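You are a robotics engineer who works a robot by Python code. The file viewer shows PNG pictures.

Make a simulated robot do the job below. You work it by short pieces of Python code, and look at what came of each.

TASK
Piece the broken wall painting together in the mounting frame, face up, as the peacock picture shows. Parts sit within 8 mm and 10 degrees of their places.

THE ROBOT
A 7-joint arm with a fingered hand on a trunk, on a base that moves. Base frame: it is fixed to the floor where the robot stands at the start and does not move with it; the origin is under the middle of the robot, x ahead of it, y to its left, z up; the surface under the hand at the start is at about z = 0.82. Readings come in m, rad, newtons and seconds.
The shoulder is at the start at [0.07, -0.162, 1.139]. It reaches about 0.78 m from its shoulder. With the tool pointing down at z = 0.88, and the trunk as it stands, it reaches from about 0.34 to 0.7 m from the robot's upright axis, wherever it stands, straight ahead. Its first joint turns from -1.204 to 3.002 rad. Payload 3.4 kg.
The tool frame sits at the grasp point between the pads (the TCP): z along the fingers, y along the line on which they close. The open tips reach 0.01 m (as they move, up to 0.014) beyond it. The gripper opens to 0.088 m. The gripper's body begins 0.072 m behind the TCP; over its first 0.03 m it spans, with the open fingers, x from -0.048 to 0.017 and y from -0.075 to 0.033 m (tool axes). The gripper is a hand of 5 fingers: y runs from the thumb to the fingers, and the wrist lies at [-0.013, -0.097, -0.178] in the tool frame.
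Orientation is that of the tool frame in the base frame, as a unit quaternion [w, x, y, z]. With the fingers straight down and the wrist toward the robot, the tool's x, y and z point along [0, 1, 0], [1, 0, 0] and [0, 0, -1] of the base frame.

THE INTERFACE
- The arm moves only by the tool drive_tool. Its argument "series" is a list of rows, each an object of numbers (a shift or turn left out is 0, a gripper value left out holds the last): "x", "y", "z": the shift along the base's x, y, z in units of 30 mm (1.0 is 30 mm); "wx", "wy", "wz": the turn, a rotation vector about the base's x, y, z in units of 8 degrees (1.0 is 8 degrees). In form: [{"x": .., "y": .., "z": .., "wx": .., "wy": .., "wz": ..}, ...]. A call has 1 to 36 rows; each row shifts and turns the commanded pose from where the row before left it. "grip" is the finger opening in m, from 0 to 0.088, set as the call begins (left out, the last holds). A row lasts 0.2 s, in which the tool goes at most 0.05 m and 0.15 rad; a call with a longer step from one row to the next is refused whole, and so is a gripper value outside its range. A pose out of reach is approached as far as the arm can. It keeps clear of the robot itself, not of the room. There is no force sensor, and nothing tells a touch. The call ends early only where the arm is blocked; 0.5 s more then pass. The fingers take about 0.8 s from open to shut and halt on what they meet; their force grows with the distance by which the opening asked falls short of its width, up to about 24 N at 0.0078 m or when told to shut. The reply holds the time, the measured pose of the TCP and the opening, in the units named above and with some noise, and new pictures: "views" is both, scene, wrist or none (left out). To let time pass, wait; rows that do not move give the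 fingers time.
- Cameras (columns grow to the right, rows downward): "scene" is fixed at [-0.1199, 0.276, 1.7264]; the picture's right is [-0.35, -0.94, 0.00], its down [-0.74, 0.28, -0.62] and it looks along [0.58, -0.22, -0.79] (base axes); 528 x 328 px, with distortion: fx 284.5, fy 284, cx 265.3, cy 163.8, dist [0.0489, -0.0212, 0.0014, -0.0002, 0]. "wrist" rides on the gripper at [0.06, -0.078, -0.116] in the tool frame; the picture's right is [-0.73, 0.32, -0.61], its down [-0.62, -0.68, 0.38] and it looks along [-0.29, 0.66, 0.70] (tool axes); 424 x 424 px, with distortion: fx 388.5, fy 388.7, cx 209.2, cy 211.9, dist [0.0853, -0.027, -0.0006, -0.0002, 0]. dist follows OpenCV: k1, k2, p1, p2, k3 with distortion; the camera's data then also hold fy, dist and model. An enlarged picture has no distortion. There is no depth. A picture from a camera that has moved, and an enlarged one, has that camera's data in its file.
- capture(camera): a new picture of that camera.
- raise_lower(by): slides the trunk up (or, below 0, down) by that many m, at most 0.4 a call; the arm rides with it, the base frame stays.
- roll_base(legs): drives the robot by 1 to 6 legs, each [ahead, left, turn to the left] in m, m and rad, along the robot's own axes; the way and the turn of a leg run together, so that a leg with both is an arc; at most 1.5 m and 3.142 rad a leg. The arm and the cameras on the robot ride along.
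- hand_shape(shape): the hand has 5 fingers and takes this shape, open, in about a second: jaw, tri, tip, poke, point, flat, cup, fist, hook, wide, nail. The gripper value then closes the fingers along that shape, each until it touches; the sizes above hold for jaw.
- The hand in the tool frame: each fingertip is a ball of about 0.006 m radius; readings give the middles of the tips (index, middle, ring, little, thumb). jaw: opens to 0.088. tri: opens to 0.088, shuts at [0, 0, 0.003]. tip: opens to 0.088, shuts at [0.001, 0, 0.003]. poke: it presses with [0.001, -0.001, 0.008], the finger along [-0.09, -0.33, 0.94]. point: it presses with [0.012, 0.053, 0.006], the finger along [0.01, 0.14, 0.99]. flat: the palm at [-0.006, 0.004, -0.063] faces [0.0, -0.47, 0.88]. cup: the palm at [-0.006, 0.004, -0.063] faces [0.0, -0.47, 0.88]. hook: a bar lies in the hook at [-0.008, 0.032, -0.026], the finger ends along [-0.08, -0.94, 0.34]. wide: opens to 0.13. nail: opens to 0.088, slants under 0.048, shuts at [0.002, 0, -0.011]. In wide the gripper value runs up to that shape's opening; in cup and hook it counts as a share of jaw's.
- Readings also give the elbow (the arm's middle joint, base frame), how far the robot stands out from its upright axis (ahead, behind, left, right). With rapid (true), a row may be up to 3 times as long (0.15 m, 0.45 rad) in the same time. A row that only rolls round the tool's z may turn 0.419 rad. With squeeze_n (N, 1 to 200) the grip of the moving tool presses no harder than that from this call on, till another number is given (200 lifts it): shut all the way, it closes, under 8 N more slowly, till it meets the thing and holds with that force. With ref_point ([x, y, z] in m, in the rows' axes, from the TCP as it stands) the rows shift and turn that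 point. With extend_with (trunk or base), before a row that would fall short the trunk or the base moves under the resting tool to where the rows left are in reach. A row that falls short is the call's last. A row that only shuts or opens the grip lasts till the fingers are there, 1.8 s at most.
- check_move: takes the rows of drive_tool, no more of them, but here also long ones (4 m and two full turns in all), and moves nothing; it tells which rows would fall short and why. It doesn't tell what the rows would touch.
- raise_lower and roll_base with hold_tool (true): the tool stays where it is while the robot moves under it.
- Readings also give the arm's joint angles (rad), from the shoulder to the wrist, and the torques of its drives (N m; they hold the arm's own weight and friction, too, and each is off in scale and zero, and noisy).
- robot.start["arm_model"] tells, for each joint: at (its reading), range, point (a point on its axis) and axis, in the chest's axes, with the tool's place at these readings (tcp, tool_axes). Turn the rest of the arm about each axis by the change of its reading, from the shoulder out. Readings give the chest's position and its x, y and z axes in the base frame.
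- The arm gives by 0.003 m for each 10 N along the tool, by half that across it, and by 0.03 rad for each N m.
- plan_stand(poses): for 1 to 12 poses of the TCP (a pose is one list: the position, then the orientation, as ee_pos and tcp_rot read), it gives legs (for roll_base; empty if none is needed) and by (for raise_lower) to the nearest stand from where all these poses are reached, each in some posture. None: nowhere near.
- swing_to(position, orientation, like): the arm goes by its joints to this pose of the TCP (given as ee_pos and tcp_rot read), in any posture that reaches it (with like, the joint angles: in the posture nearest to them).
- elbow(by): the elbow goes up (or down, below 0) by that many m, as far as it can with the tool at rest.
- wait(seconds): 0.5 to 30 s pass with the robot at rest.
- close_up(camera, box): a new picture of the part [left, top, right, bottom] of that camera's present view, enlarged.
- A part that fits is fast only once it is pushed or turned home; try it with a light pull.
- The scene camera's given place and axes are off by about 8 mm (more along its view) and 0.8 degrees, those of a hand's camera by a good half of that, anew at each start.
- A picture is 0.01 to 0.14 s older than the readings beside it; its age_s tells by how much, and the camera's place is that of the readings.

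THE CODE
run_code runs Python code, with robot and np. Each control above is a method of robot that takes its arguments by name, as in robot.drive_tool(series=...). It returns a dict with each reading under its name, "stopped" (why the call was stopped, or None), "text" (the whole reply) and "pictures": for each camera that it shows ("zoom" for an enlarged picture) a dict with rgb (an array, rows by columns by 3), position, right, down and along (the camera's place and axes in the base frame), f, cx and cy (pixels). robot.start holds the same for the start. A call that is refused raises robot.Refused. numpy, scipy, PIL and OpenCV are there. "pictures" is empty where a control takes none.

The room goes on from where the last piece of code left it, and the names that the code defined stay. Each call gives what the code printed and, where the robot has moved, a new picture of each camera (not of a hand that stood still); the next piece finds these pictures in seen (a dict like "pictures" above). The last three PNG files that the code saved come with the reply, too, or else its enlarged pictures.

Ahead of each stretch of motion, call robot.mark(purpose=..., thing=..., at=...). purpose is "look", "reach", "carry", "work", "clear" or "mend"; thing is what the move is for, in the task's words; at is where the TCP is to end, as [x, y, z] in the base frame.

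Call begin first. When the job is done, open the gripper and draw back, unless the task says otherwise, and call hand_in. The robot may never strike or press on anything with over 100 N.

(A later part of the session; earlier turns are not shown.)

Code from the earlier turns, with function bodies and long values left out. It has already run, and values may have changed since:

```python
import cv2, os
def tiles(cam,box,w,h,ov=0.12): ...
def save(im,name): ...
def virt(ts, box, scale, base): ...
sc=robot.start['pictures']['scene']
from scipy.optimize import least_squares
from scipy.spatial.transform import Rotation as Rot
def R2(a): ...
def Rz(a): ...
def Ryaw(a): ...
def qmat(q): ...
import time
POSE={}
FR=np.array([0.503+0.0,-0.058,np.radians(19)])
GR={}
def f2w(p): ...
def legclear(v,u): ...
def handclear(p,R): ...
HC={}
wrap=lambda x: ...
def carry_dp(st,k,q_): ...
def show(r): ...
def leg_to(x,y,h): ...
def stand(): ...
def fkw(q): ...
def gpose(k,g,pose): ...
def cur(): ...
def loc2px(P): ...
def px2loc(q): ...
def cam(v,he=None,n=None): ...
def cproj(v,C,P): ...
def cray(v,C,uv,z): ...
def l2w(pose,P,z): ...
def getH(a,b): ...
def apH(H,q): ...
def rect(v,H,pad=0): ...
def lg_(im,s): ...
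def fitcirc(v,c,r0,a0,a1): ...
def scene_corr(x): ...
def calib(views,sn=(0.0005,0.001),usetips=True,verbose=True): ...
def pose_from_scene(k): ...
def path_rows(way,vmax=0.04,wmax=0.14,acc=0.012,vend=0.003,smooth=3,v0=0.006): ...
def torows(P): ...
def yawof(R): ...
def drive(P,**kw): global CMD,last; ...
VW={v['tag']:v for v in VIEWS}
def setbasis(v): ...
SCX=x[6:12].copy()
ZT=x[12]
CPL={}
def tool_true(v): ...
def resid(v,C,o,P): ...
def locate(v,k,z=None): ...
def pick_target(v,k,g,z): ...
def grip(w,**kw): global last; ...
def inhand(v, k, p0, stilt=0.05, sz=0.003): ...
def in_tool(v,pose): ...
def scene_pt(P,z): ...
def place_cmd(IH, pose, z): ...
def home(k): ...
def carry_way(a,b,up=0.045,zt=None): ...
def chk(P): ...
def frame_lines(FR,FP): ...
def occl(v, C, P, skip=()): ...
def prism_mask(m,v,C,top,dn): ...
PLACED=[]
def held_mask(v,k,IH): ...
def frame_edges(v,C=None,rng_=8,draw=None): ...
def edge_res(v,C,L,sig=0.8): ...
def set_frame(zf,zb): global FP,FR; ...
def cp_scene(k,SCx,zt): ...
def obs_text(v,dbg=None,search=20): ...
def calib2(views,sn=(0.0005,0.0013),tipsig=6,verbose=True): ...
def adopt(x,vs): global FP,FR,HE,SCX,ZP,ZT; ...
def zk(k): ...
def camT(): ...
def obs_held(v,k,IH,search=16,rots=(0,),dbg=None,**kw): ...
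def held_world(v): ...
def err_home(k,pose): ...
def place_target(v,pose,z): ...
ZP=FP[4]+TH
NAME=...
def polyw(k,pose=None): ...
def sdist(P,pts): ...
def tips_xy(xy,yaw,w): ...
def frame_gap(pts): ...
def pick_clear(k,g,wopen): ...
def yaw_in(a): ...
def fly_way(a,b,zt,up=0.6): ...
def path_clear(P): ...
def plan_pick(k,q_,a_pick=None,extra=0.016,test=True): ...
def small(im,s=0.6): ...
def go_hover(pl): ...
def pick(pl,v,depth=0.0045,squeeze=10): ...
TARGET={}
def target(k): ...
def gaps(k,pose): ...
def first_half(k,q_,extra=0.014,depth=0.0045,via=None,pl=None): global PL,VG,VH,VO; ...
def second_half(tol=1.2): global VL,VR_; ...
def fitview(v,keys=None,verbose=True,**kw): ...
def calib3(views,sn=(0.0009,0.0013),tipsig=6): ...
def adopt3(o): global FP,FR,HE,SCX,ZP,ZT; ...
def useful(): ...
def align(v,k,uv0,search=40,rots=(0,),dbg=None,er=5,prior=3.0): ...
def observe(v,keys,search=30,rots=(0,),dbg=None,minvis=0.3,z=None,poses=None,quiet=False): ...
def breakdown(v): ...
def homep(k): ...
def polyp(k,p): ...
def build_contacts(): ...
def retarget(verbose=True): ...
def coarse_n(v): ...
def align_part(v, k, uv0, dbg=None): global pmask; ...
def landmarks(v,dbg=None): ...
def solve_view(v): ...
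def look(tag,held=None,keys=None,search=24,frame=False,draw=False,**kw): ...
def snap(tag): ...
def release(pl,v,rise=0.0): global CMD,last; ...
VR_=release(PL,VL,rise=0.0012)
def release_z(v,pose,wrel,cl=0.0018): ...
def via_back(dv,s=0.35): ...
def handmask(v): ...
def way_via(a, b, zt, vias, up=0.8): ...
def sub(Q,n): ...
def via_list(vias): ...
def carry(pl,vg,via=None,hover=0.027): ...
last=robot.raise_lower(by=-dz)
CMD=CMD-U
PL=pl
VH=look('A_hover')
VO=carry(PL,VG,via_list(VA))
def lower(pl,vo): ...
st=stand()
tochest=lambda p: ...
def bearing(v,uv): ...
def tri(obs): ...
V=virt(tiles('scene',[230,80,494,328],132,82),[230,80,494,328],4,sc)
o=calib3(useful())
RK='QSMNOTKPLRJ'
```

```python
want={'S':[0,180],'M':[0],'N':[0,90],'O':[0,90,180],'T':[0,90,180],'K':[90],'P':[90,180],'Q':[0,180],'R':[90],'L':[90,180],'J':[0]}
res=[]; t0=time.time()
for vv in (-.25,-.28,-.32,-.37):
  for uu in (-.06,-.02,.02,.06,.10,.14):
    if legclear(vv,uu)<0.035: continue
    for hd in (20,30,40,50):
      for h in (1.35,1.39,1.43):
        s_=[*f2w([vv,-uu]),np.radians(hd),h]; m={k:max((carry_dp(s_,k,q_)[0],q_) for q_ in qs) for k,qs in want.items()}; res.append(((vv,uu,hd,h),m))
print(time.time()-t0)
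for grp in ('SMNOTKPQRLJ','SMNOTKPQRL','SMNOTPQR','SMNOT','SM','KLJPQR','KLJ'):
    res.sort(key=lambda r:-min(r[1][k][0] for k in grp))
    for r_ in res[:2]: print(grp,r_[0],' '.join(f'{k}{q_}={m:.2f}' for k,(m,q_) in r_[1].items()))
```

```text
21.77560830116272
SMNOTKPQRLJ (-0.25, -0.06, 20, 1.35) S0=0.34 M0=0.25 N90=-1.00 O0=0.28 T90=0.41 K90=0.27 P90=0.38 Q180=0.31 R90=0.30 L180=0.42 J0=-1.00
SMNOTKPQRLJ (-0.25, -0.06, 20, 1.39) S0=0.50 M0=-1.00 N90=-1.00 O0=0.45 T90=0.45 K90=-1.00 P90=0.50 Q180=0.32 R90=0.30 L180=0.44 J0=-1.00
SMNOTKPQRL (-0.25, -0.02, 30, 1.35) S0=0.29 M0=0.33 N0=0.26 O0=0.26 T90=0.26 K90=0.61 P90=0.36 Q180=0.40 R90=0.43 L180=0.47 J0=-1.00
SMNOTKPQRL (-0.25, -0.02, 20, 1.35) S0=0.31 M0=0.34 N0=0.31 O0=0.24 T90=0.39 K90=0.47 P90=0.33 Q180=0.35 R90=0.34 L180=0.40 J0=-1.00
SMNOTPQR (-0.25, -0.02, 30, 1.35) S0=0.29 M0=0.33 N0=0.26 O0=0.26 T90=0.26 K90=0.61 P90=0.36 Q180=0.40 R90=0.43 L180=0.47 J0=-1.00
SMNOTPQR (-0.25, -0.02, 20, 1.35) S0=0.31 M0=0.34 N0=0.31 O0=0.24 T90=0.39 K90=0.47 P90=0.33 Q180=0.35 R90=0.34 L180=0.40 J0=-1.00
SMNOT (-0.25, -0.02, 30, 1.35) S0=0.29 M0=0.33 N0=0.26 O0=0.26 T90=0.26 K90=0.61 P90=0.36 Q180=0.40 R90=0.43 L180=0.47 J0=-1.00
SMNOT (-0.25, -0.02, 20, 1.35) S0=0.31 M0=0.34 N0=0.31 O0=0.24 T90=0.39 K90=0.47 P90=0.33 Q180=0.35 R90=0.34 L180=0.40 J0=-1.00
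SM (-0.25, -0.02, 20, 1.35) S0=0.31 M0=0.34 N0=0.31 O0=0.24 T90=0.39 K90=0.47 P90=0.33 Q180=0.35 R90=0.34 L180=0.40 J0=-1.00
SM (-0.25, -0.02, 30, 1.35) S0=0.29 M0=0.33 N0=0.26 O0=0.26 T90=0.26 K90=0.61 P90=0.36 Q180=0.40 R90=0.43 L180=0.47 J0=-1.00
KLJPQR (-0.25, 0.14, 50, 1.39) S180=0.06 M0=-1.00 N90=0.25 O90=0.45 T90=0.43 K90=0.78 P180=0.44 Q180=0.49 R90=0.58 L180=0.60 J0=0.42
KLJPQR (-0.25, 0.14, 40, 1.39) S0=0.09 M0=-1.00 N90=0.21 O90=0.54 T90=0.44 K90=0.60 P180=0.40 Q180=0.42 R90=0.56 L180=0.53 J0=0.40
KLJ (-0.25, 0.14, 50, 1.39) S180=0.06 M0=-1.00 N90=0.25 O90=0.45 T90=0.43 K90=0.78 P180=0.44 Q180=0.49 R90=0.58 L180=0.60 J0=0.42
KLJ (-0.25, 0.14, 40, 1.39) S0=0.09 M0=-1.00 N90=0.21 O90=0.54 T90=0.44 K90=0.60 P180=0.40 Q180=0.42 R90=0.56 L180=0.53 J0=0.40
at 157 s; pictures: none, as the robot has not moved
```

```python
def roll_to(vv,uu,hd):
    global last,CMD
    b0=np.array(last['robot x, y, heading']); xy=f2w([vv,-uu]); lg=leg_to(xy[0],xy[1],np.radians(hd)); print('leg',np.round(lg,3))
    last=robot.roll_base(legs=[lg]); show(last); b1=np.array(last['robot x, y, heading'])
    CMD=np.r_[b1[:2]+R2(b1[2]-b0[2])@(CMD[:2]-b0[:2]),CMD[2],CMD[3]+b1[2]-b0[2]]; print('ee-cmd',(np.array(last['ee_pos'])-CMD[:3])*1e3,np.degrees(wrap(yawof(qmat(last['tcp_rot']))-CMD[3])))
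robot.mark(purpose='clear',thing=NAME['A'],at=(CMD[:3]+[0,0,.035]).tolist())
last=robot.raise_lower(by=0.035); CMD=CMD+[0,0,.035,0]; show(last)
v=look('up'); va=v
robot.mark(purpose='reach',thing=NAME['S'],at=[*POSE['S'][:2].tolist(),float(ZT)])
roll_to(-0.25,-0.02,25)
v=look('stand'); save(np.hstack([small(va['draw']),small(v['draw'])]),'v.png')
```

```text
{'stopped': None, 'time_s': 158.3, 'ee_pos': [0.5059, 0.0088, 0.8997], 'tcp_rot': [-0.003, 0.513, 0.858, -0.001], 'grip_width': 0.0416, 'joint angles': [-0.925, 0.538, 0.133, 2.238, -0.099, -0.855, 0.974], 'robot x, y, heading': [0.1351, 0.0137, 0.957], 'chest position': [0.1336, 0.0134, 1.3538]}
up41 coarse [-1.   0.   0.5] D:0.52/0.80 B:0.43/0.22 A:0.40/0.90 F:0.43/0.47
up41 n [-0.51  0.31  0.   -0.64  0.59 -1.39] sd [0.14 0.11 0.17] cost 19.7/60 ['top_in', 'top_out', 'top_bot', 'left_in', 'left_out'] []
leg [ 0.008 -0.174 -0.521]
{'stopped': None, 'time_s': 160.6, 'ee_pos': [0.5674, -0.3046, 0.8993], 'tcp_rot': [-0.002, 0.718, 0.696, 0.001], 'grip_width': 0.0416, 'joint angles': [-0.925, 0.539, 0.133, 2.238, -0.099, -0.855, 0.976], 'robot x, y, heading': [0.2462, -0.109, 0.433], 'chest position': [0.249, -0.1132, 1.3552]}
ee-cmd [ 1.0896 -4.0882 -1.2742] -0.4039300323626206
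stand42 coarse [ 1.5 -2.5  0. ] Q:0.47/0.87 J:0.82/1.00 S:0.39/0.35 L:0.51/1.00 R:0.47/0.64 T:0.80/0.51 P:0.71/0.78 M:0.94/0.95 N:1.08/1.00 O:1.07/0.11
stand42 n [ 1.61 -2.42 -0.23 -0.75  0.15 -1.27] sd [0.1  0.11 0.12] cost 22.9/116 [] []
at 161 s; pictures: scene, wrist, v.png
```

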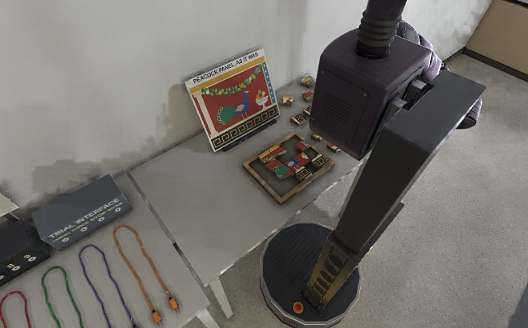

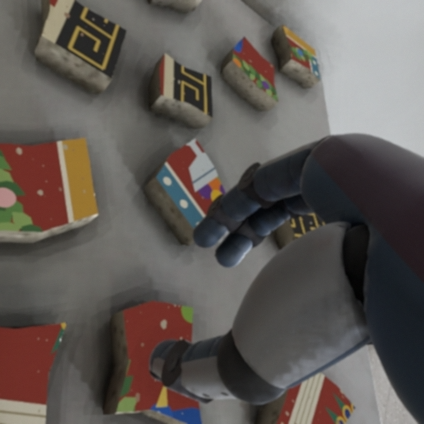

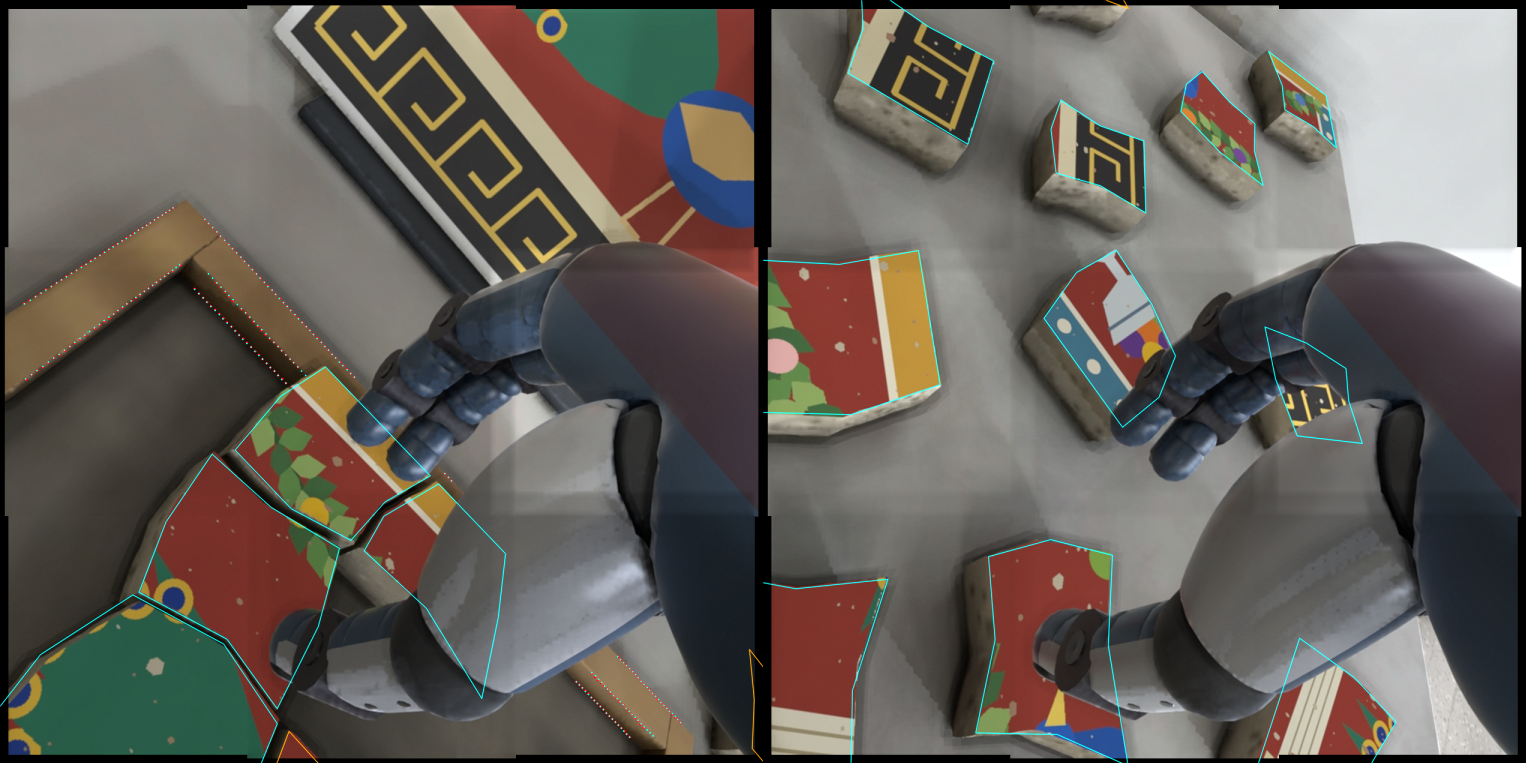

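```python
pt,Rt=tool_true(v); CMD=np.r_[pt[:2],CMD[2],CMD[3]]
def scene_check(keys=None,name='s.png'):
    ts=tiles('scene',[235,122,342,214],88,55); V=virt(ts,[230,115,350,220],7,sc); V['hm']=(V['rgb'].sum(2)==0).astype(np.uint8); C=scene_corr(SCX); out={}
    for k in (keys or PLACED):
        o=align(V,k,cproj(V,C,l2w(POSE[k],CPL[k],ZP)),search=12)
        if o is None: continue
        s=least_squares(lambda p:resid(V,C,o,l2w(p,CPL[k],ZP)),POSE[k],x_scale=[.001,.001,.02])
        s6=least_squares(lambda x:np.r_[resid(V,C,o,np.c_[CPL[k],np.zeros(4)]@(Rot.from_rotvec([x[3],x[4],0]).as_matrix()@Rz(x[2])).T+[x[0],x[1],ZP])],np.r_[s.x,0,0],x_scale=[.001,.001,.02,.02,.02])
        out[k]=s.x; print(k,'scene',err_home(k,s.x),'map',err_home(k,POSE[k]),'res %.2f cost %.1f'%(o['res'],s.cost),'tilt',np.degrees(s6.x[3:]).round(1))
    n=1150; a_=(np.arange(n)-n/2)*0.00026; U,V_=np.meshgrid(a_,a_[120:-120]); P=l2w(FR,np.stack([-V_,-U],-1),ZP); uv=cproj(V,C,P).astype(np.float32)
    save((cv2.remap(V['rgb'],uv[...,0],uv[...,1],cv2.INTER_CUBIC)*1.3).clip(0,255).astype(np.uint8),name); return out
sp=scene_check()
def yaw_in(a):
    h=stand()[2]; return h+np.radians(55)+wrap(a-h-np.radians(55))
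for k,q_ in (('S',0),('M',0),('N',0),('O',0),('O',90),('T',90),('T',0),('K',90),('P',90),('P',180),('Q',180),('R',90),('L',180)): plan_pick(k,q_,extra=.014)
```

```text
F scene [-1.07  1.84  0.72] map [-0.53  1.68  1.  ] res 0.22 cost 2.1 tilt [ 0.3 -0. ]
H scene [-0.57  0.16  0.47] map [-0.38  0.09  0.48] res 0.37 cost 1.0 tilt [-0.1  0.1]
G scene [-0.79 -0.43  0.58] map [-0.62 -0.43  0.54] res 0.25 cost 2.7 tilt [-0.1 -0.1]
I scene [-1.11  1.7  -0.02] map [-0.94  1.53 -0.16] res 0.58 cost 3.6 tilt [-0.1 -0.3]
E scene [1.31 1.19 0.42] map [1.39 1.27 0.42] res 0.31 cost 2.2 tilt [-0.3  0.3]
C scene [-0.26 -1.22 -0.7 ] map [-0.07 -1.38 -0.66] res 0.46 cost 2.5 tilt [-0. -0.]
D scene [0.97 0.94 0.56] map [1.06 0.33 0.32] res 0.28 cost 1.7 tilt [ 0.  -0.2]
B scene [ 1.37  0.26 -0.15] map [ 1.75 -0.57 -0.07] res 0.23 cost 1.6 tilt [ 0.1 -0. ]
A scene [-1.61  4.14  0.73] map [-1.13  3.95  0.49] res 0.18 cost 1.8 tilt [0.2 0.2]
S 0 yaw pick 96 place 9 (chest) w 39.8 tip room ('R', np.float64(12.2)) wall,board [0.345 0.225] [0.302 0.166] rows 20 16
  check: None
M 0 yaw pick 90 place 3 (chest) w 46.0 tip room ('N', np.float64(11.0)) wall,board [0.154 0.063] [0.154 0.05 ] rows 19 16
  check: None
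N 0 yaw pick 88 place -6 (chest) w 46.8 tip room ('M', np.float64(10.8)) wall,board [0.147 0.09 ] [0.147 0.08 ] rows 19 17
  check: None
O 0 yaw pick -0 place -15 (chest) w 49.6 tip room ('T', np.float64(75.0)) wall,board [0.228 0.22 ] [0.228 0.168] rows 10 18
  check: None
O 90 yaw pick 96 place 81 (chest) w 52.1 tip room ('P', np.float64(40.9)) wall,board [0.202 0.207] [0.202 0.187] rows 20 18
  check: row 14, 15 (row 14: joint 6 at its end (1 is at the shoulder); short by 0.019 m and 0.0 rad; another posture of the arm reaches the last pose; with extend_with the robot looks for a place from which the rows are in reach)
T 90 yaw pick 52 place 84 (chest) w 47.7 tip room ('R', np.float64(50.9)) wall,board [0.345 0.23 ] [0.343 0.229] rows 14 18
  check: None
T 0 yaw pick -23 place 9 (chest) w 50.4 tip room ('O', np.float64(71.0)) wall,board [0.345 0.23 ] [0.349 0.212] rows 8 18
  check: None
K 90 yaw pick 31 place 84 (chest) w 48.0 tip room ('L', np.float64(47.4)) wall,board [0.039 0.041] [ 0.039 -0.017] rows 12 16
  check: None
P 90 yaw pick -55 place 75 (chest) w 50.8 tip room ('Q', np.float64(30.4)) wall,board [0.259 0.174] [0.259 0.157] rows 8 22
  check: None
P 180 yaw pick 62 place 192 (chest) w 51.0 tip room ('Q', np.float64(33.7)) wall,board [0.247 0.153] [0.228 0.143] rows 16 22
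  check: None
Q 180 yaw pick 101 place 171 (chest) w 53.1 tip room ('frame', np.float64(16.7)) wall,board [0.252 0.166] [0.168 0.101] rows 21 14
  check: None
R 90 yaw pick 169 place 72 (chest) w 52.2 tip room ('P', np.float64(29.5)) wall,board [0.263 0.206] [0.259 0.188] rows 29 17
  check: None
L 180 yaw pick -23 place 162 (chest) w 48.2 tip room ('J', np.float64(35.3)) wall,board [0.085 0.113] [0.085 0.053] rows 12 28
  check: None
at 161 s; pictures: scene, wrist, s.png
```

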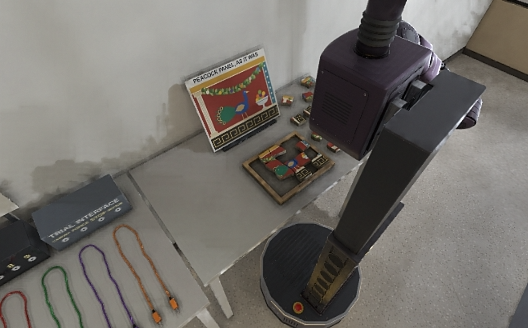

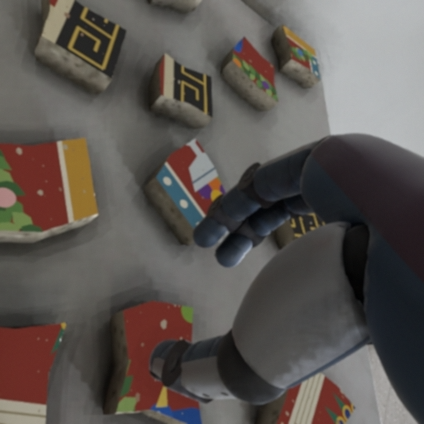

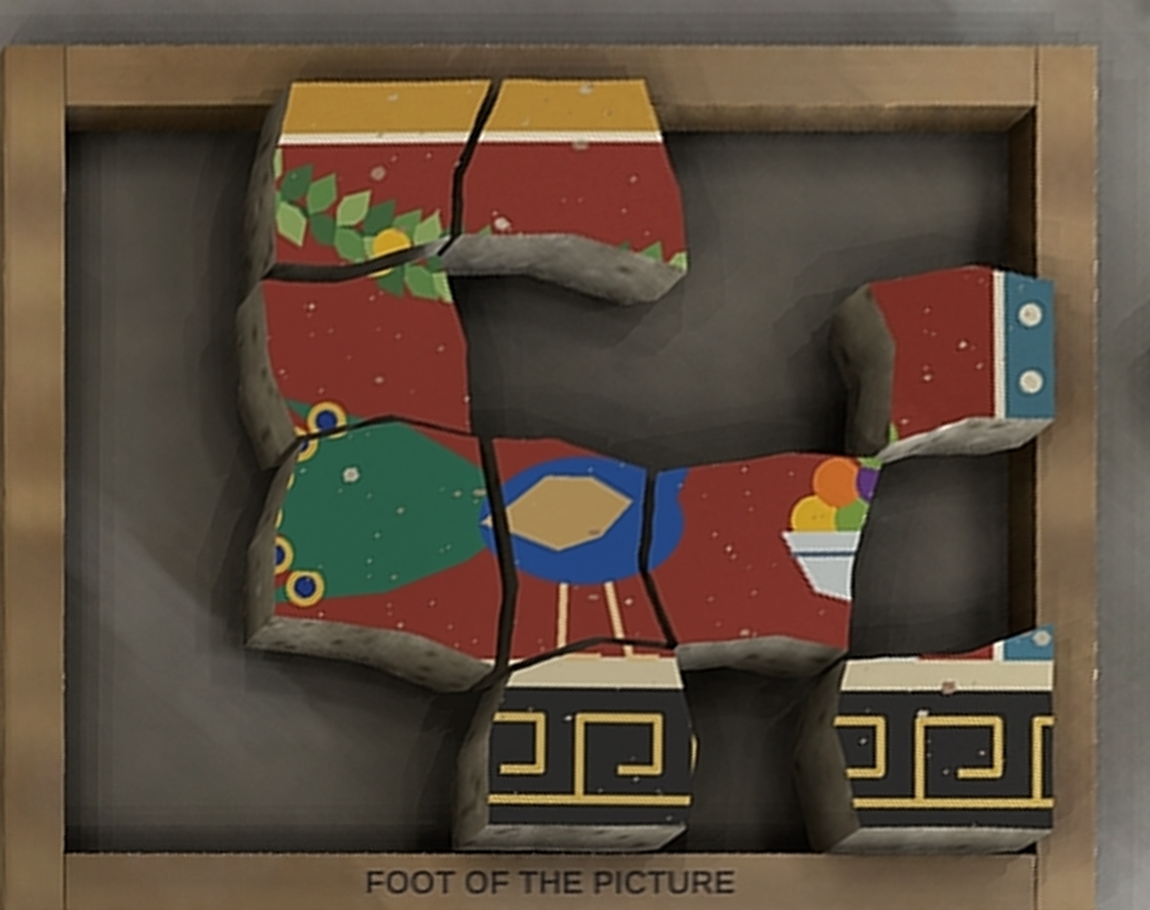

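```python
for k in sp: POSE[k]=(POSE[k]+sp[k])/2
def off(k,dv,dl,da=0): return np.r_[f2w(homep(k)[:2]+np.array([dv,dl])*1e-3),FR[2]+np.radians(da)]
TARGET['S']=off('S',-0.3,2.5)
print(gaps('S',TARGET['S']),gaps('S',off('S',-0.3,-1)))
first_half('S',0,extra=0.013); save(np.hstack([small(VH['draw']),small(VO['draw'])]),'v.png')
print(release_z(VO,off('S',-0.3,-1),0.045))
```

```text
{'F': 2.8, 'D': 5.4, 'A': 0.4, 'fr': -0.4} {'F': 2.0, 'D': 3.2, 'A': -3.0, 'fr': 3.1}
S 0 yaw pick 96 place 9 (chest) w 39.8 tip room ('R', np.float64(12.7)) wall,board [0.345 0.225] [0.302 0.166] rows 20 16
  check: None
t 165.9 rows 20 stop None ee-cmd mm [-2.5 -0.  -0.6] dyaw -0.66 tilt [ 0.36 -0.02] grip 0.0523 q [0.661, 1.363, -1.894, 1.92, -1.103, 0.325, 1.269] h 1.3549
S_hover43 coarse [0.5 0.  0.5] Q:0.52/0.24 S:0.60/0.75 F:0.51/0.60 H:0.80/0.24 C:0.88/1.00 I:0.92/0.61
S_hover43 n [ 0.15  0.63 -0.1   1.74 -3.32  0.07] sd [0.12 0.16 0.15] cost 28.4/102 ['foot_in', 'foot_out', 'left_in', 'left_out', 'left_bot', 'right_in', 'right_out'] ['t1', 't2']
moved vs map [ 0.11 -0.06 -0.11] cost 1.3
step [  0.8  -0.7 -31.2   9.9]
t 167.4 rows 5 stop None ee-cmd mm [-0.5 -0.8  0.6] dyaw -0.50 tilt [ 0.25 -0.05] grip 0.0523 q [0.571, 1.278, -1.834, 1.791, -0.972, 0.328, 1.115] h 1.3549
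t 169.0 stop None ee-cmd [-0.7 -0.7  0.3] grip 0.0358 [[0.0071, 0.0246, 0.004], [-0.0078, 0.023, 0.0037], [0.0001, -0.0266, 0.0025]]
held S 0.54 5.3 0.49 in hand t [-5.76 -2.8  -1.79] change mm [ 0.22 -0.74 -0.29] deg [0.14 0.03 0.41] sd [0.23 0.32 0.44] [0.48 0.53 0.19] cost 0.3
S_grip44 coarse [0.5 0.  0. ] S:0.54/0.49 Q:0.60/0.34 A:0.50/0.50 F:0.48/1.00 H:0.70/0.69 C:0.89/1.00 I:0.93/0.76
S_grip44 n [ 0.1   0.26 -0.31  0.28 -0.86  0.05] sd [0.13 0.18 0.13] cost 46.0/98 ['foot_in', 'foot_out', 'left_in', 'left_out', 'left_bot'] ['t1', 't2']
top z vs table pieces 0.4 tip depth [np.float64(5.8), np.float64(5.5), np.float64(4.3)]
wall,board [0.301 0.165]
t 173.9 rows 16 stop None ee-cmd mm [-0.   0.3  0.1] dyaw -0.41 tilt [-0.3   0.16] grip 0.0356 q [0.096, 0.276, -1.236, 1.934, -0.387, -1.398, 1.107] h 1.3537
held S 0.77 6.0 0.48 in hand t [-6.21 -2.52 -1.76] change mm [-0.45  0.28  0.04] deg [ 0.51  0.44 -0.85] sd [0.27 0.4  0.44] [1.07 1.04 0.36] cost 0.3
S_over45 coarse [ 1.   0.  -0.5] S:0.77/0.48 B:0.41/0.59 A:0.63/0.17
S_over45 n [ 0.22 -0.02  0.06 -0.61 -0.75 -0.52] sd [0.25 0.1  0.26] cost 6.4/34 ['top_out', 'left_in', 'left_out'] []
held now vs home [0.29 2.15 0.49] z above seat 27.0 tilt [ 1.  -0.1]
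(np.float64(0.856761231415503), 'frame')
at 174 s; pictures: scene, wrist, v.png
```

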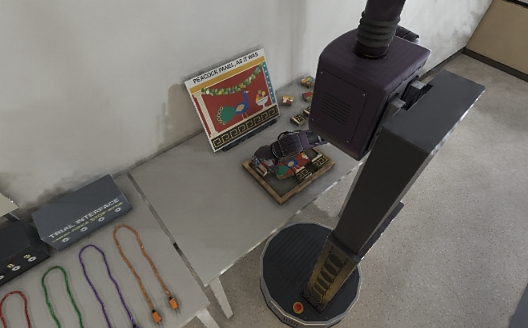

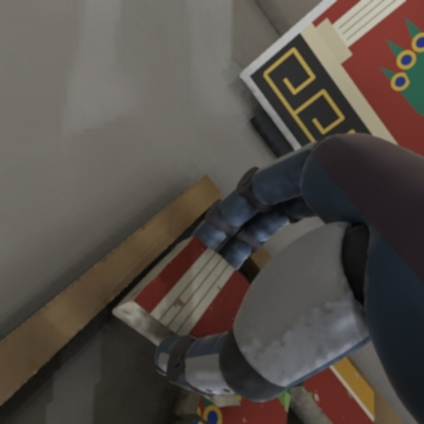

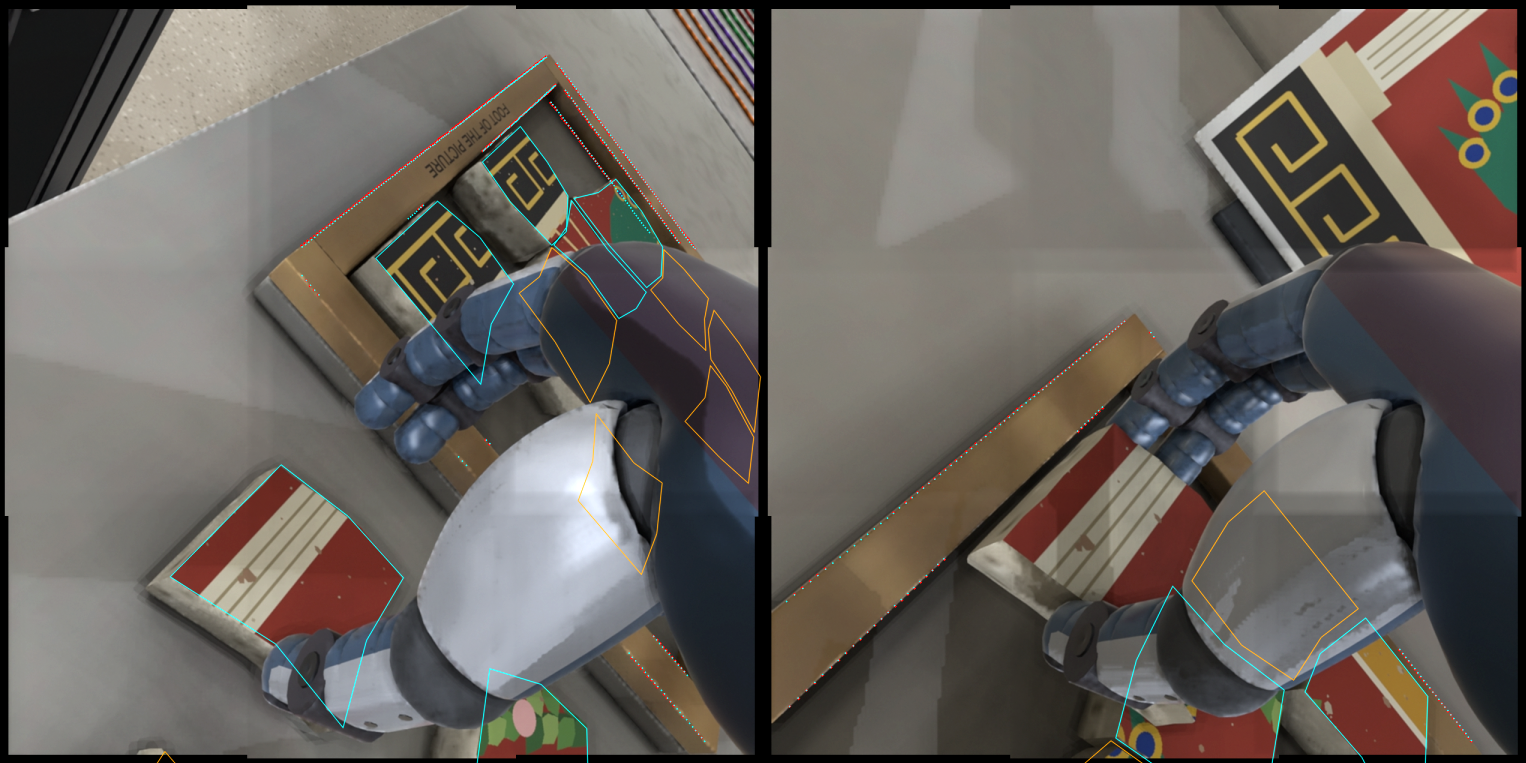

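```python
def lower_push(pl,vo,p1,z1,p2,z2,back=None):
    k=pl['k']; pl['wrel']=float(max(vo['rd']['grip_width']+0.008,pl['g']['w']+0.004)); pl['z']=z2
    t1=place_target(vo,p1,z1); t2=place_target(vo,p2,z2); mid=np.r_[t1[:2],CMD[2]-0.004,t1[3]]
    P=path_rows([CMD,mid,t1],acc=0.003,v0=0.004,vend=0.002,vmax=0.02,smooth=1); n=max(2,int(np.ceil(np.linalg.norm((t2-t1)[:3])/0.0015))); P=np.vstack([P,np.linspace(t1,t2,n+1)[1:]])
    if back is not None: P=np.vstack([P,t2,place_target(vo,back,z2)])
    robot.mark(purpose='carry',thing=NAME[k],at=P[-1][:3].tolist()); drive(P); assert last['stopped'] is None
    v=look(k+'_low',held=vo['held'],search=12,sz=0.0005,stilt=0.015); place_target(v,p2,z2); return v
VL=lower_push(PL,VO,off('S',-0.3,2.4),ZP+0.003,off('S',-0.3,-1.2),ZP+0.0018); save(VL['draw'],'v.png')
sp=scene_check(['A','D','F','B'])
```

```text
held now vs home [0.29 2.15 0.49] z above seat 27.0 tilt [ 1.  -0.1]
held now vs home [0.29 2.15 0.49] z above seat 27.0 tilt [ 1.  -0.1]
t 176.6 rows 9 stop None ee-cmd mm [-0.5  0.2 -0.5] dyaw -0.44 tilt [-0.3   0.16] grip 0.0364 q [-0.047, 0.227, -1.079, 1.843, -0.466, -1.243, 1.007] h 1.3539
held S 0.74 6.1 0.5 in hand t [-6.2  -2.92 -1.79] change mm [ 0.01 -0.4  -0.03] deg [ 0.09 -0.06 -1.5 ] sd [0.24 0.34 0.41] [0.71 0.7  0.29] cost 0.1
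S_low46 coarse [ 1.  -0.5 -0.5] S:0.74/0.50 B:0.55/0.50 A:0.44/0.24
  dropped B 28
S_low46 n [-2.15 -1.37  0.23 -0.3  -0.31 -0.86] sd [0.48 0.15 0.42] cost 9.0/21 ['left_in', 'left_out'] []
held now vs home [-3.54 -1.75  1.51] z above seat 1.8 tilt [ 1.1 -0.2]
A scene [1.35 5.69 3.51] map [-1.37  4.05  0.61] res 1.94 cost 1.4 tilt [-0.9  1.2]
D scene [-0.51  1.06  7.2 ] map [1.01 0.64 0.44] res 0.64 cost 47.2 tilt [-0.8  4.5]
F scene [-1.12  1.74  0.55] map [-0.8   1.76  0.86] res 1.10 cost 12.5 tilt [-0.1  0.1]
B scene [-1.37  3.1   1.98] map [ 1.56 -0.16 -0.11] res 1.44 cost 70.0 tilt [-4.9  6.9]
at 177 s; pictures: scene, wrist, v.png, s.png
```

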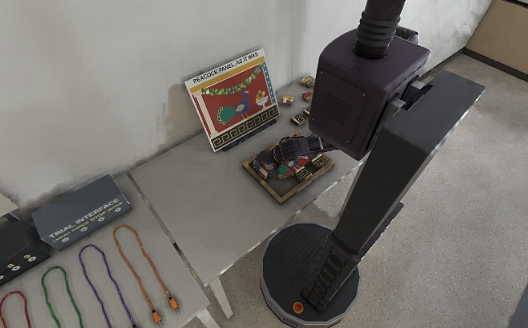

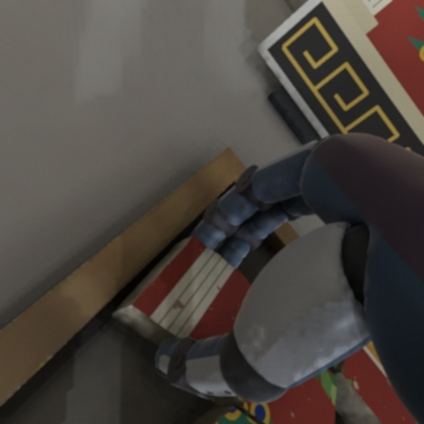

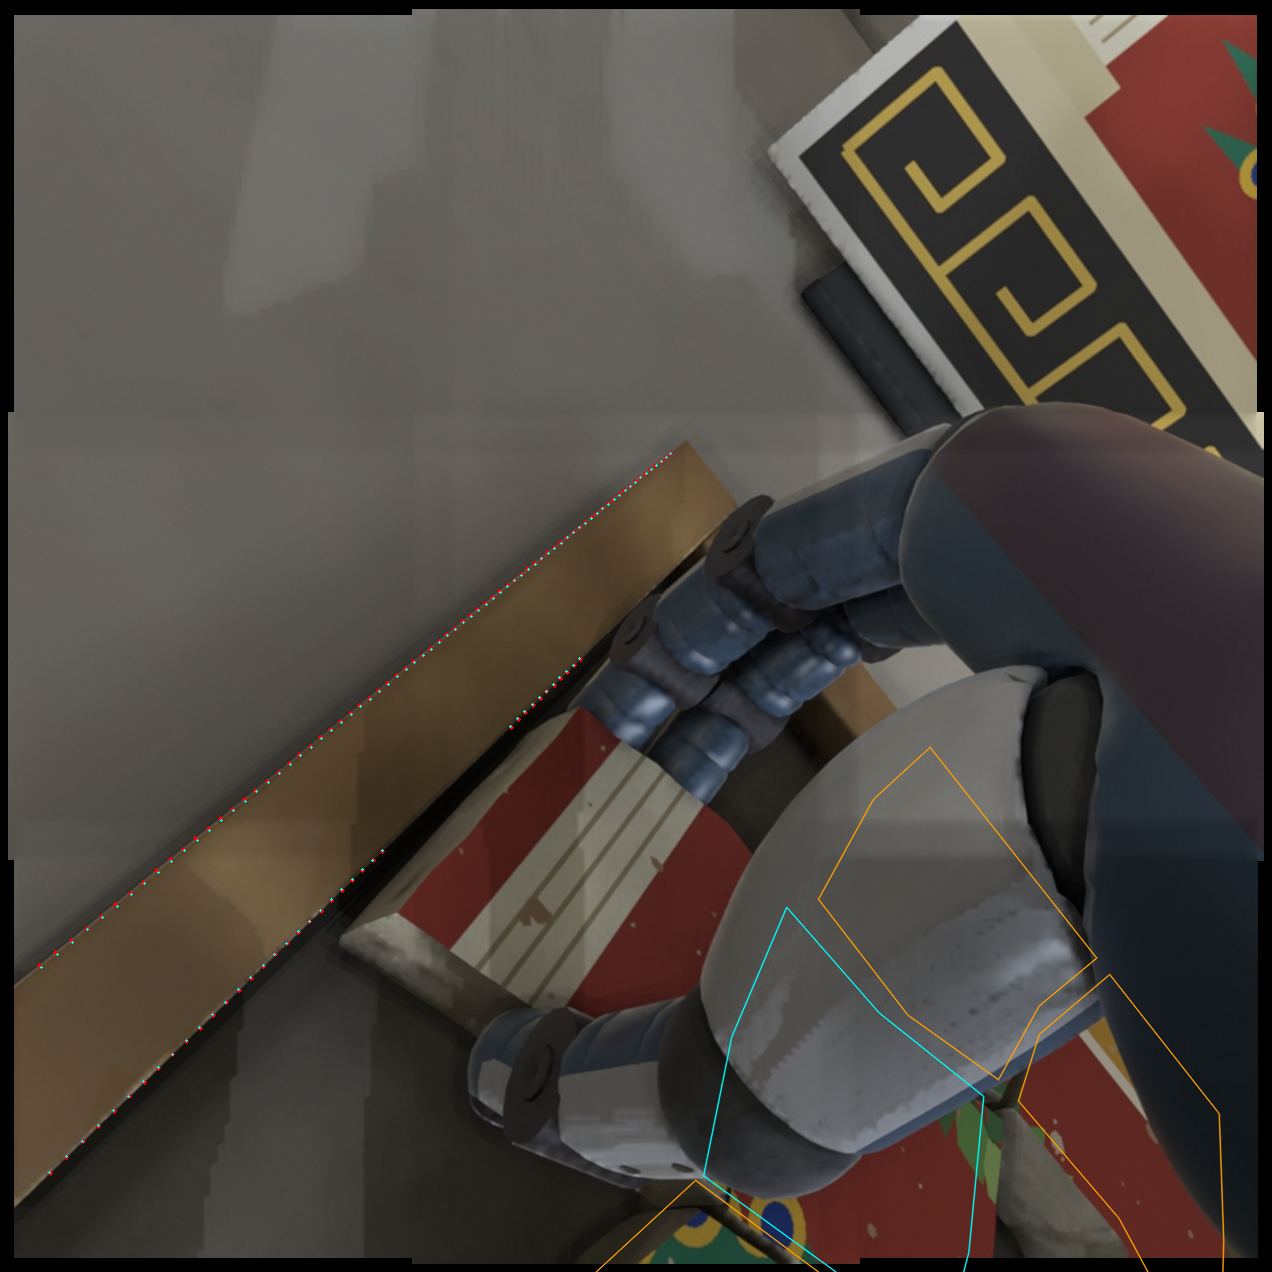

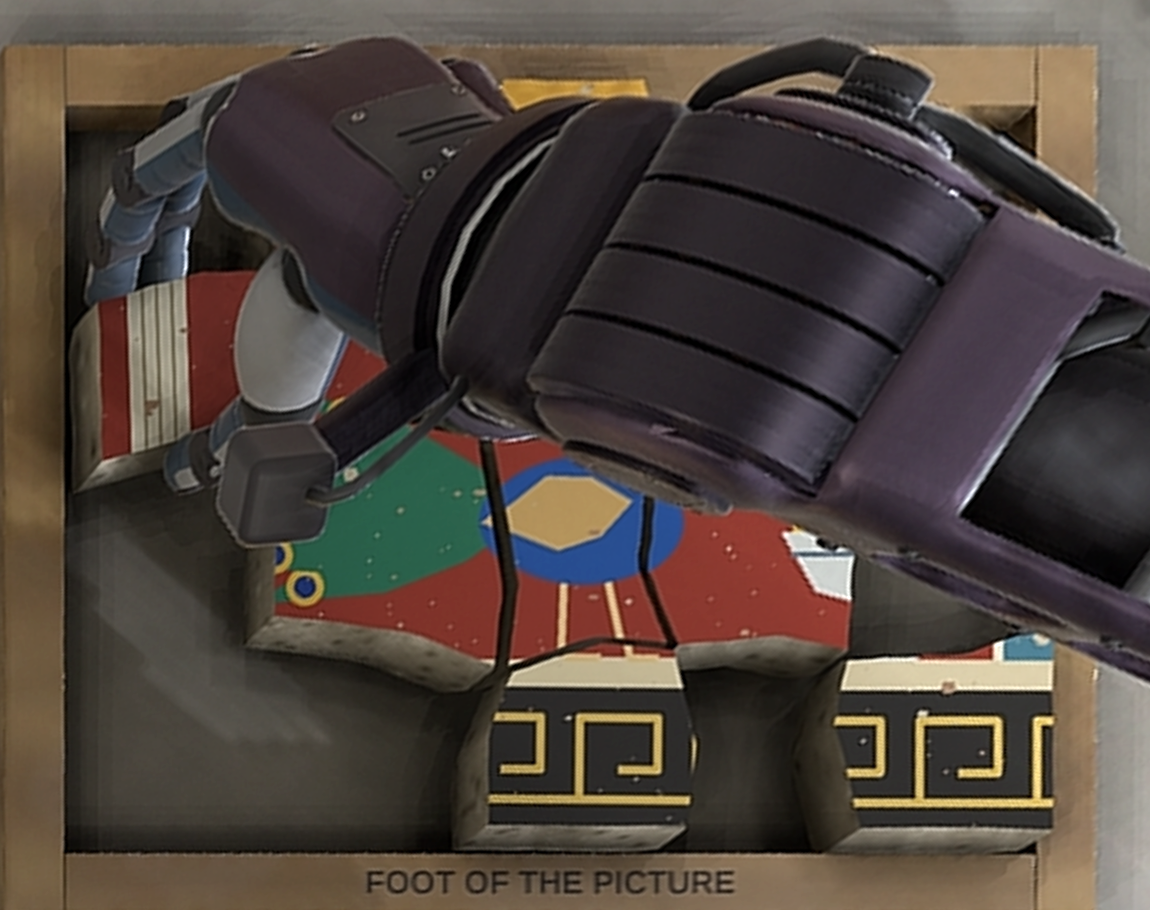

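```python
LOOSE=set()
_landmarks=landmarks
def landmarks(v,dbg=None):
    _landmarks(v,dbg)
    for k in LOOSE: v['obs'].pop(k,None)
def refind(v,k,search=20):
    C=cam(v); P=l2w(POSE[k],CPL[k],ZP); best=None
    for dv in (-2,0,2):
        for dl in (-3,-1.5,0,1.5,3):
            p=POSE[k]+np.r_[R2(FR[2])@[dv*1e-3,dl*1e-3],0]; o=align_part(v,k,cproj(v,C,l2w(p,CPL[k],ZP)))
            if o and (best is None or o['res']<best['res']): best=o
    if best is None: return None
    s=least_squares(lambda p:np.r_[resid(v,C,best,l2w(p,CPL[k],ZP)),(p[2]-POSE[k][2])/0.03],POSE[k],x_scale=[.001,.001,.02]); print('refound',k,err_home(k,s.x),'res %.2f vis %.2f cost %.1f'%(best['res'],best['vis'],s.cost)); return s.x
LOOSE={'A'}; solve_view(VL); place_target(VL,off('S',-.3,-1.2),ZP); pa=refind(VL,'A')
```

```text
S_low46 coarse [ 1.  -0.5 -0.5] S:0.74/0.50 B:0.55/0.50
  dropped B 27
S_low46 n [ 0.22 -0.63 -1.34 -0.04 -0.08 -0.04] sd [1.04 0.37 0.76] cost 1.7/10 ['left_in', 'left_out'] []
held now vs home [-1.06 -1.84  1.55] z above seat 0.2 tilt [ 1.1 -0.2]
refound A [ 1.76 10.14  1.83] res 0.28 vis 0.21 cost 1.5
at 177 s; pictures: none, as the robot has not moved
```

```python
VR_=release(PL,VL); LOOSE={'A','S'}
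PL=plan_pick('M',0,extra=0.013); assert PL['ok']; VH=go_hover(PL)
def scene_update(keys=None,search=20):
    ts=tiles('scene',[235,122,342,214],88,55); V=virt(ts,[230,115,350,220],7,sc); V['hm']=(V['rgb'].sum(2)==0).astype(np.uint8); C=scene_corr(SCX); msg=[]
    for k in (keys or PLACED):
        o=align(V,k,cproj(V,C,l2w(POSE[k],CPL[k],ZP)),search=search)
        if o is None: continue
        s=least_squares(lambda p:resid(V,C,o,l2w(p,CPL[k],ZP)),POSE[k],x_scale=[.001,.001,.02])
        s6=least_squares(lambda x:np.r_[resid(V,C,o,np.c_[CPL[k],np.zeros(4)]@(Rot.from_rotvec([x[3],x[4],0]).as_matrix()@Rz(x[2])).T+[x[0],x[1],ZP])],np.r_[s.x,0,0],x_scale=[.001,.001,.02,.02,.02])
        good=o['res']<0.85 and s.cost<12; d=np.linalg.norm(s.x[:2]-POSE[k][:2])*1e3
        msg.append(f"{k}{err_home(k,s.x).round(1).tolist()} d{d:.1f} r{o['res']:.2f} c{s.cost:.0f} t{np.degrees(np.linalg.norm(s6.x[3:])):.1f}"+('' if good else ' ??'))
        if good: POSE[k]=s.x+np.r_[R2(FR[2])@[0.0002,0],0] if (k in LOOSE or d>1.0) else (POSE[k]+s.x)/2; LOOSE.discard(k)
    print('\n'.join(' | '.join(msg[i:i+3]) for i in range(0,len(msg),3)))
    n=1150; a_=(np.arange(n)-n/2)*0.00026; U,V_=np.meshgrid(a_,a_[120:-120]); P=l2w(FR,np.stack([-V_,-U],-1),ZP); uv=cproj(V,C,P).astype(np.float32)
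    save((cv2.remap(V['rgb'],uv[...,0],uv[...,1],cv2.INTER_CUBIC)*1.3).clip(0,255).astype(np.uint8),'s.png')
scene_update(); print(LOOSE); save(small(VH['draw']),'v.png')
```

```text
t 177.8 stop None ee-cmd [-0.5  0.  -0.4] grip 0.0432 [[0.0073, 0.0267, 0.0024], [-0.0067, 0.0273, 0.0025], [-0.0001, -0.0297, 0.0026]]
held S 0.75 4.8 0.58 in hand t [-5.54 -3.36 -1.41] change mm [ 0.66 -0.43  0.16] deg [ 0.43  0.27 -0.47] sd [0.48 0.67 0.84] [0.94 1.26 0.35] cost 0.3
S_rel47 coarse [ 1.5 -0.5 -1. ] S:0.75/0.58 B:0.54/0.50
  dropped B 25
S_rel47 n [ 0.27 -0.76 -1.28 -0.04 -0.07  0.04] sd [1.04 0.37 0.76] cost 1.7/10 ['left_in', 'left_out'] []
RESTS S err [-1.59 -1.52  2.24] z -0.1 tilt [ 0.8 -0.3] cost 0.8 gaps {'F': 1.6, 'D': 3.8, 'A': -3.2, 'fr': 3.0}
M 0 yaw pick 90 place 3 (chest) w 46.0 tip room ('N', np.float64(11.5)) wall,board [0.154 0.063] [0.154 0.05 ] rows 15 16
  check: None
t 181.6 rows 15 stop None ee-cmd mm [ 1.6  0.4 -0.8] dyaw -0.65 tilt [ 0.25 -0.06] grip 0.0592 q [0.583, 0.99, -1.171, 1.293, 1.958, -0.934, -1.702] h 1.3538
M_hover48 coarse [ 0.  -1.   0.5] D:0.28/0.27 B:0.39/0.63 E:0.49/0.29 M:0.89/0.92
M_hover48 n [-0.47  0.34 -0.31 -1.34  1.12  0.1 ] sd [0.14 0.2  0.21] cost 15.9/58 ['top_in', 'top_out', 'right_in', 'right_out'] []
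moved vs map [-0.22  0.44  0.15] cost 0.3
F[-1.1, 1.8, 0.7] d0.3 r0.23 c2 t0.3 | H[-0.6, 0.2, 0.5] d0.1 r0.38 c1 t0.1 | G[-0.8, -0.4, 0.6] d0.1 r0.25 c3 t0.1
I[-1.1, 1.7, -0.0] d0.1 r0.58 c4 t0.3 | E[1.3, 1.2, 0.4] d0.1 r0.31 c3 t0.5 | C[-0.3, -1.2, -0.7] d0.1 r0.47 c3 t0.1
D[1.0, 0.9, 0.6] d0.3 r0.28 c2 t0.2 | B[1.4, 0.2, -0.2] d0.4 r0.23 c1 t0.1 | A[-0.2, -0.7, 1.5] d4.9 r0.18 c1 t0.2
S[-1.2, -1.6, 2.2] d0.4 r0.37 c0 t0.1
set()
at 182 s; pictures: scene, wrist, s.png, v.png
```

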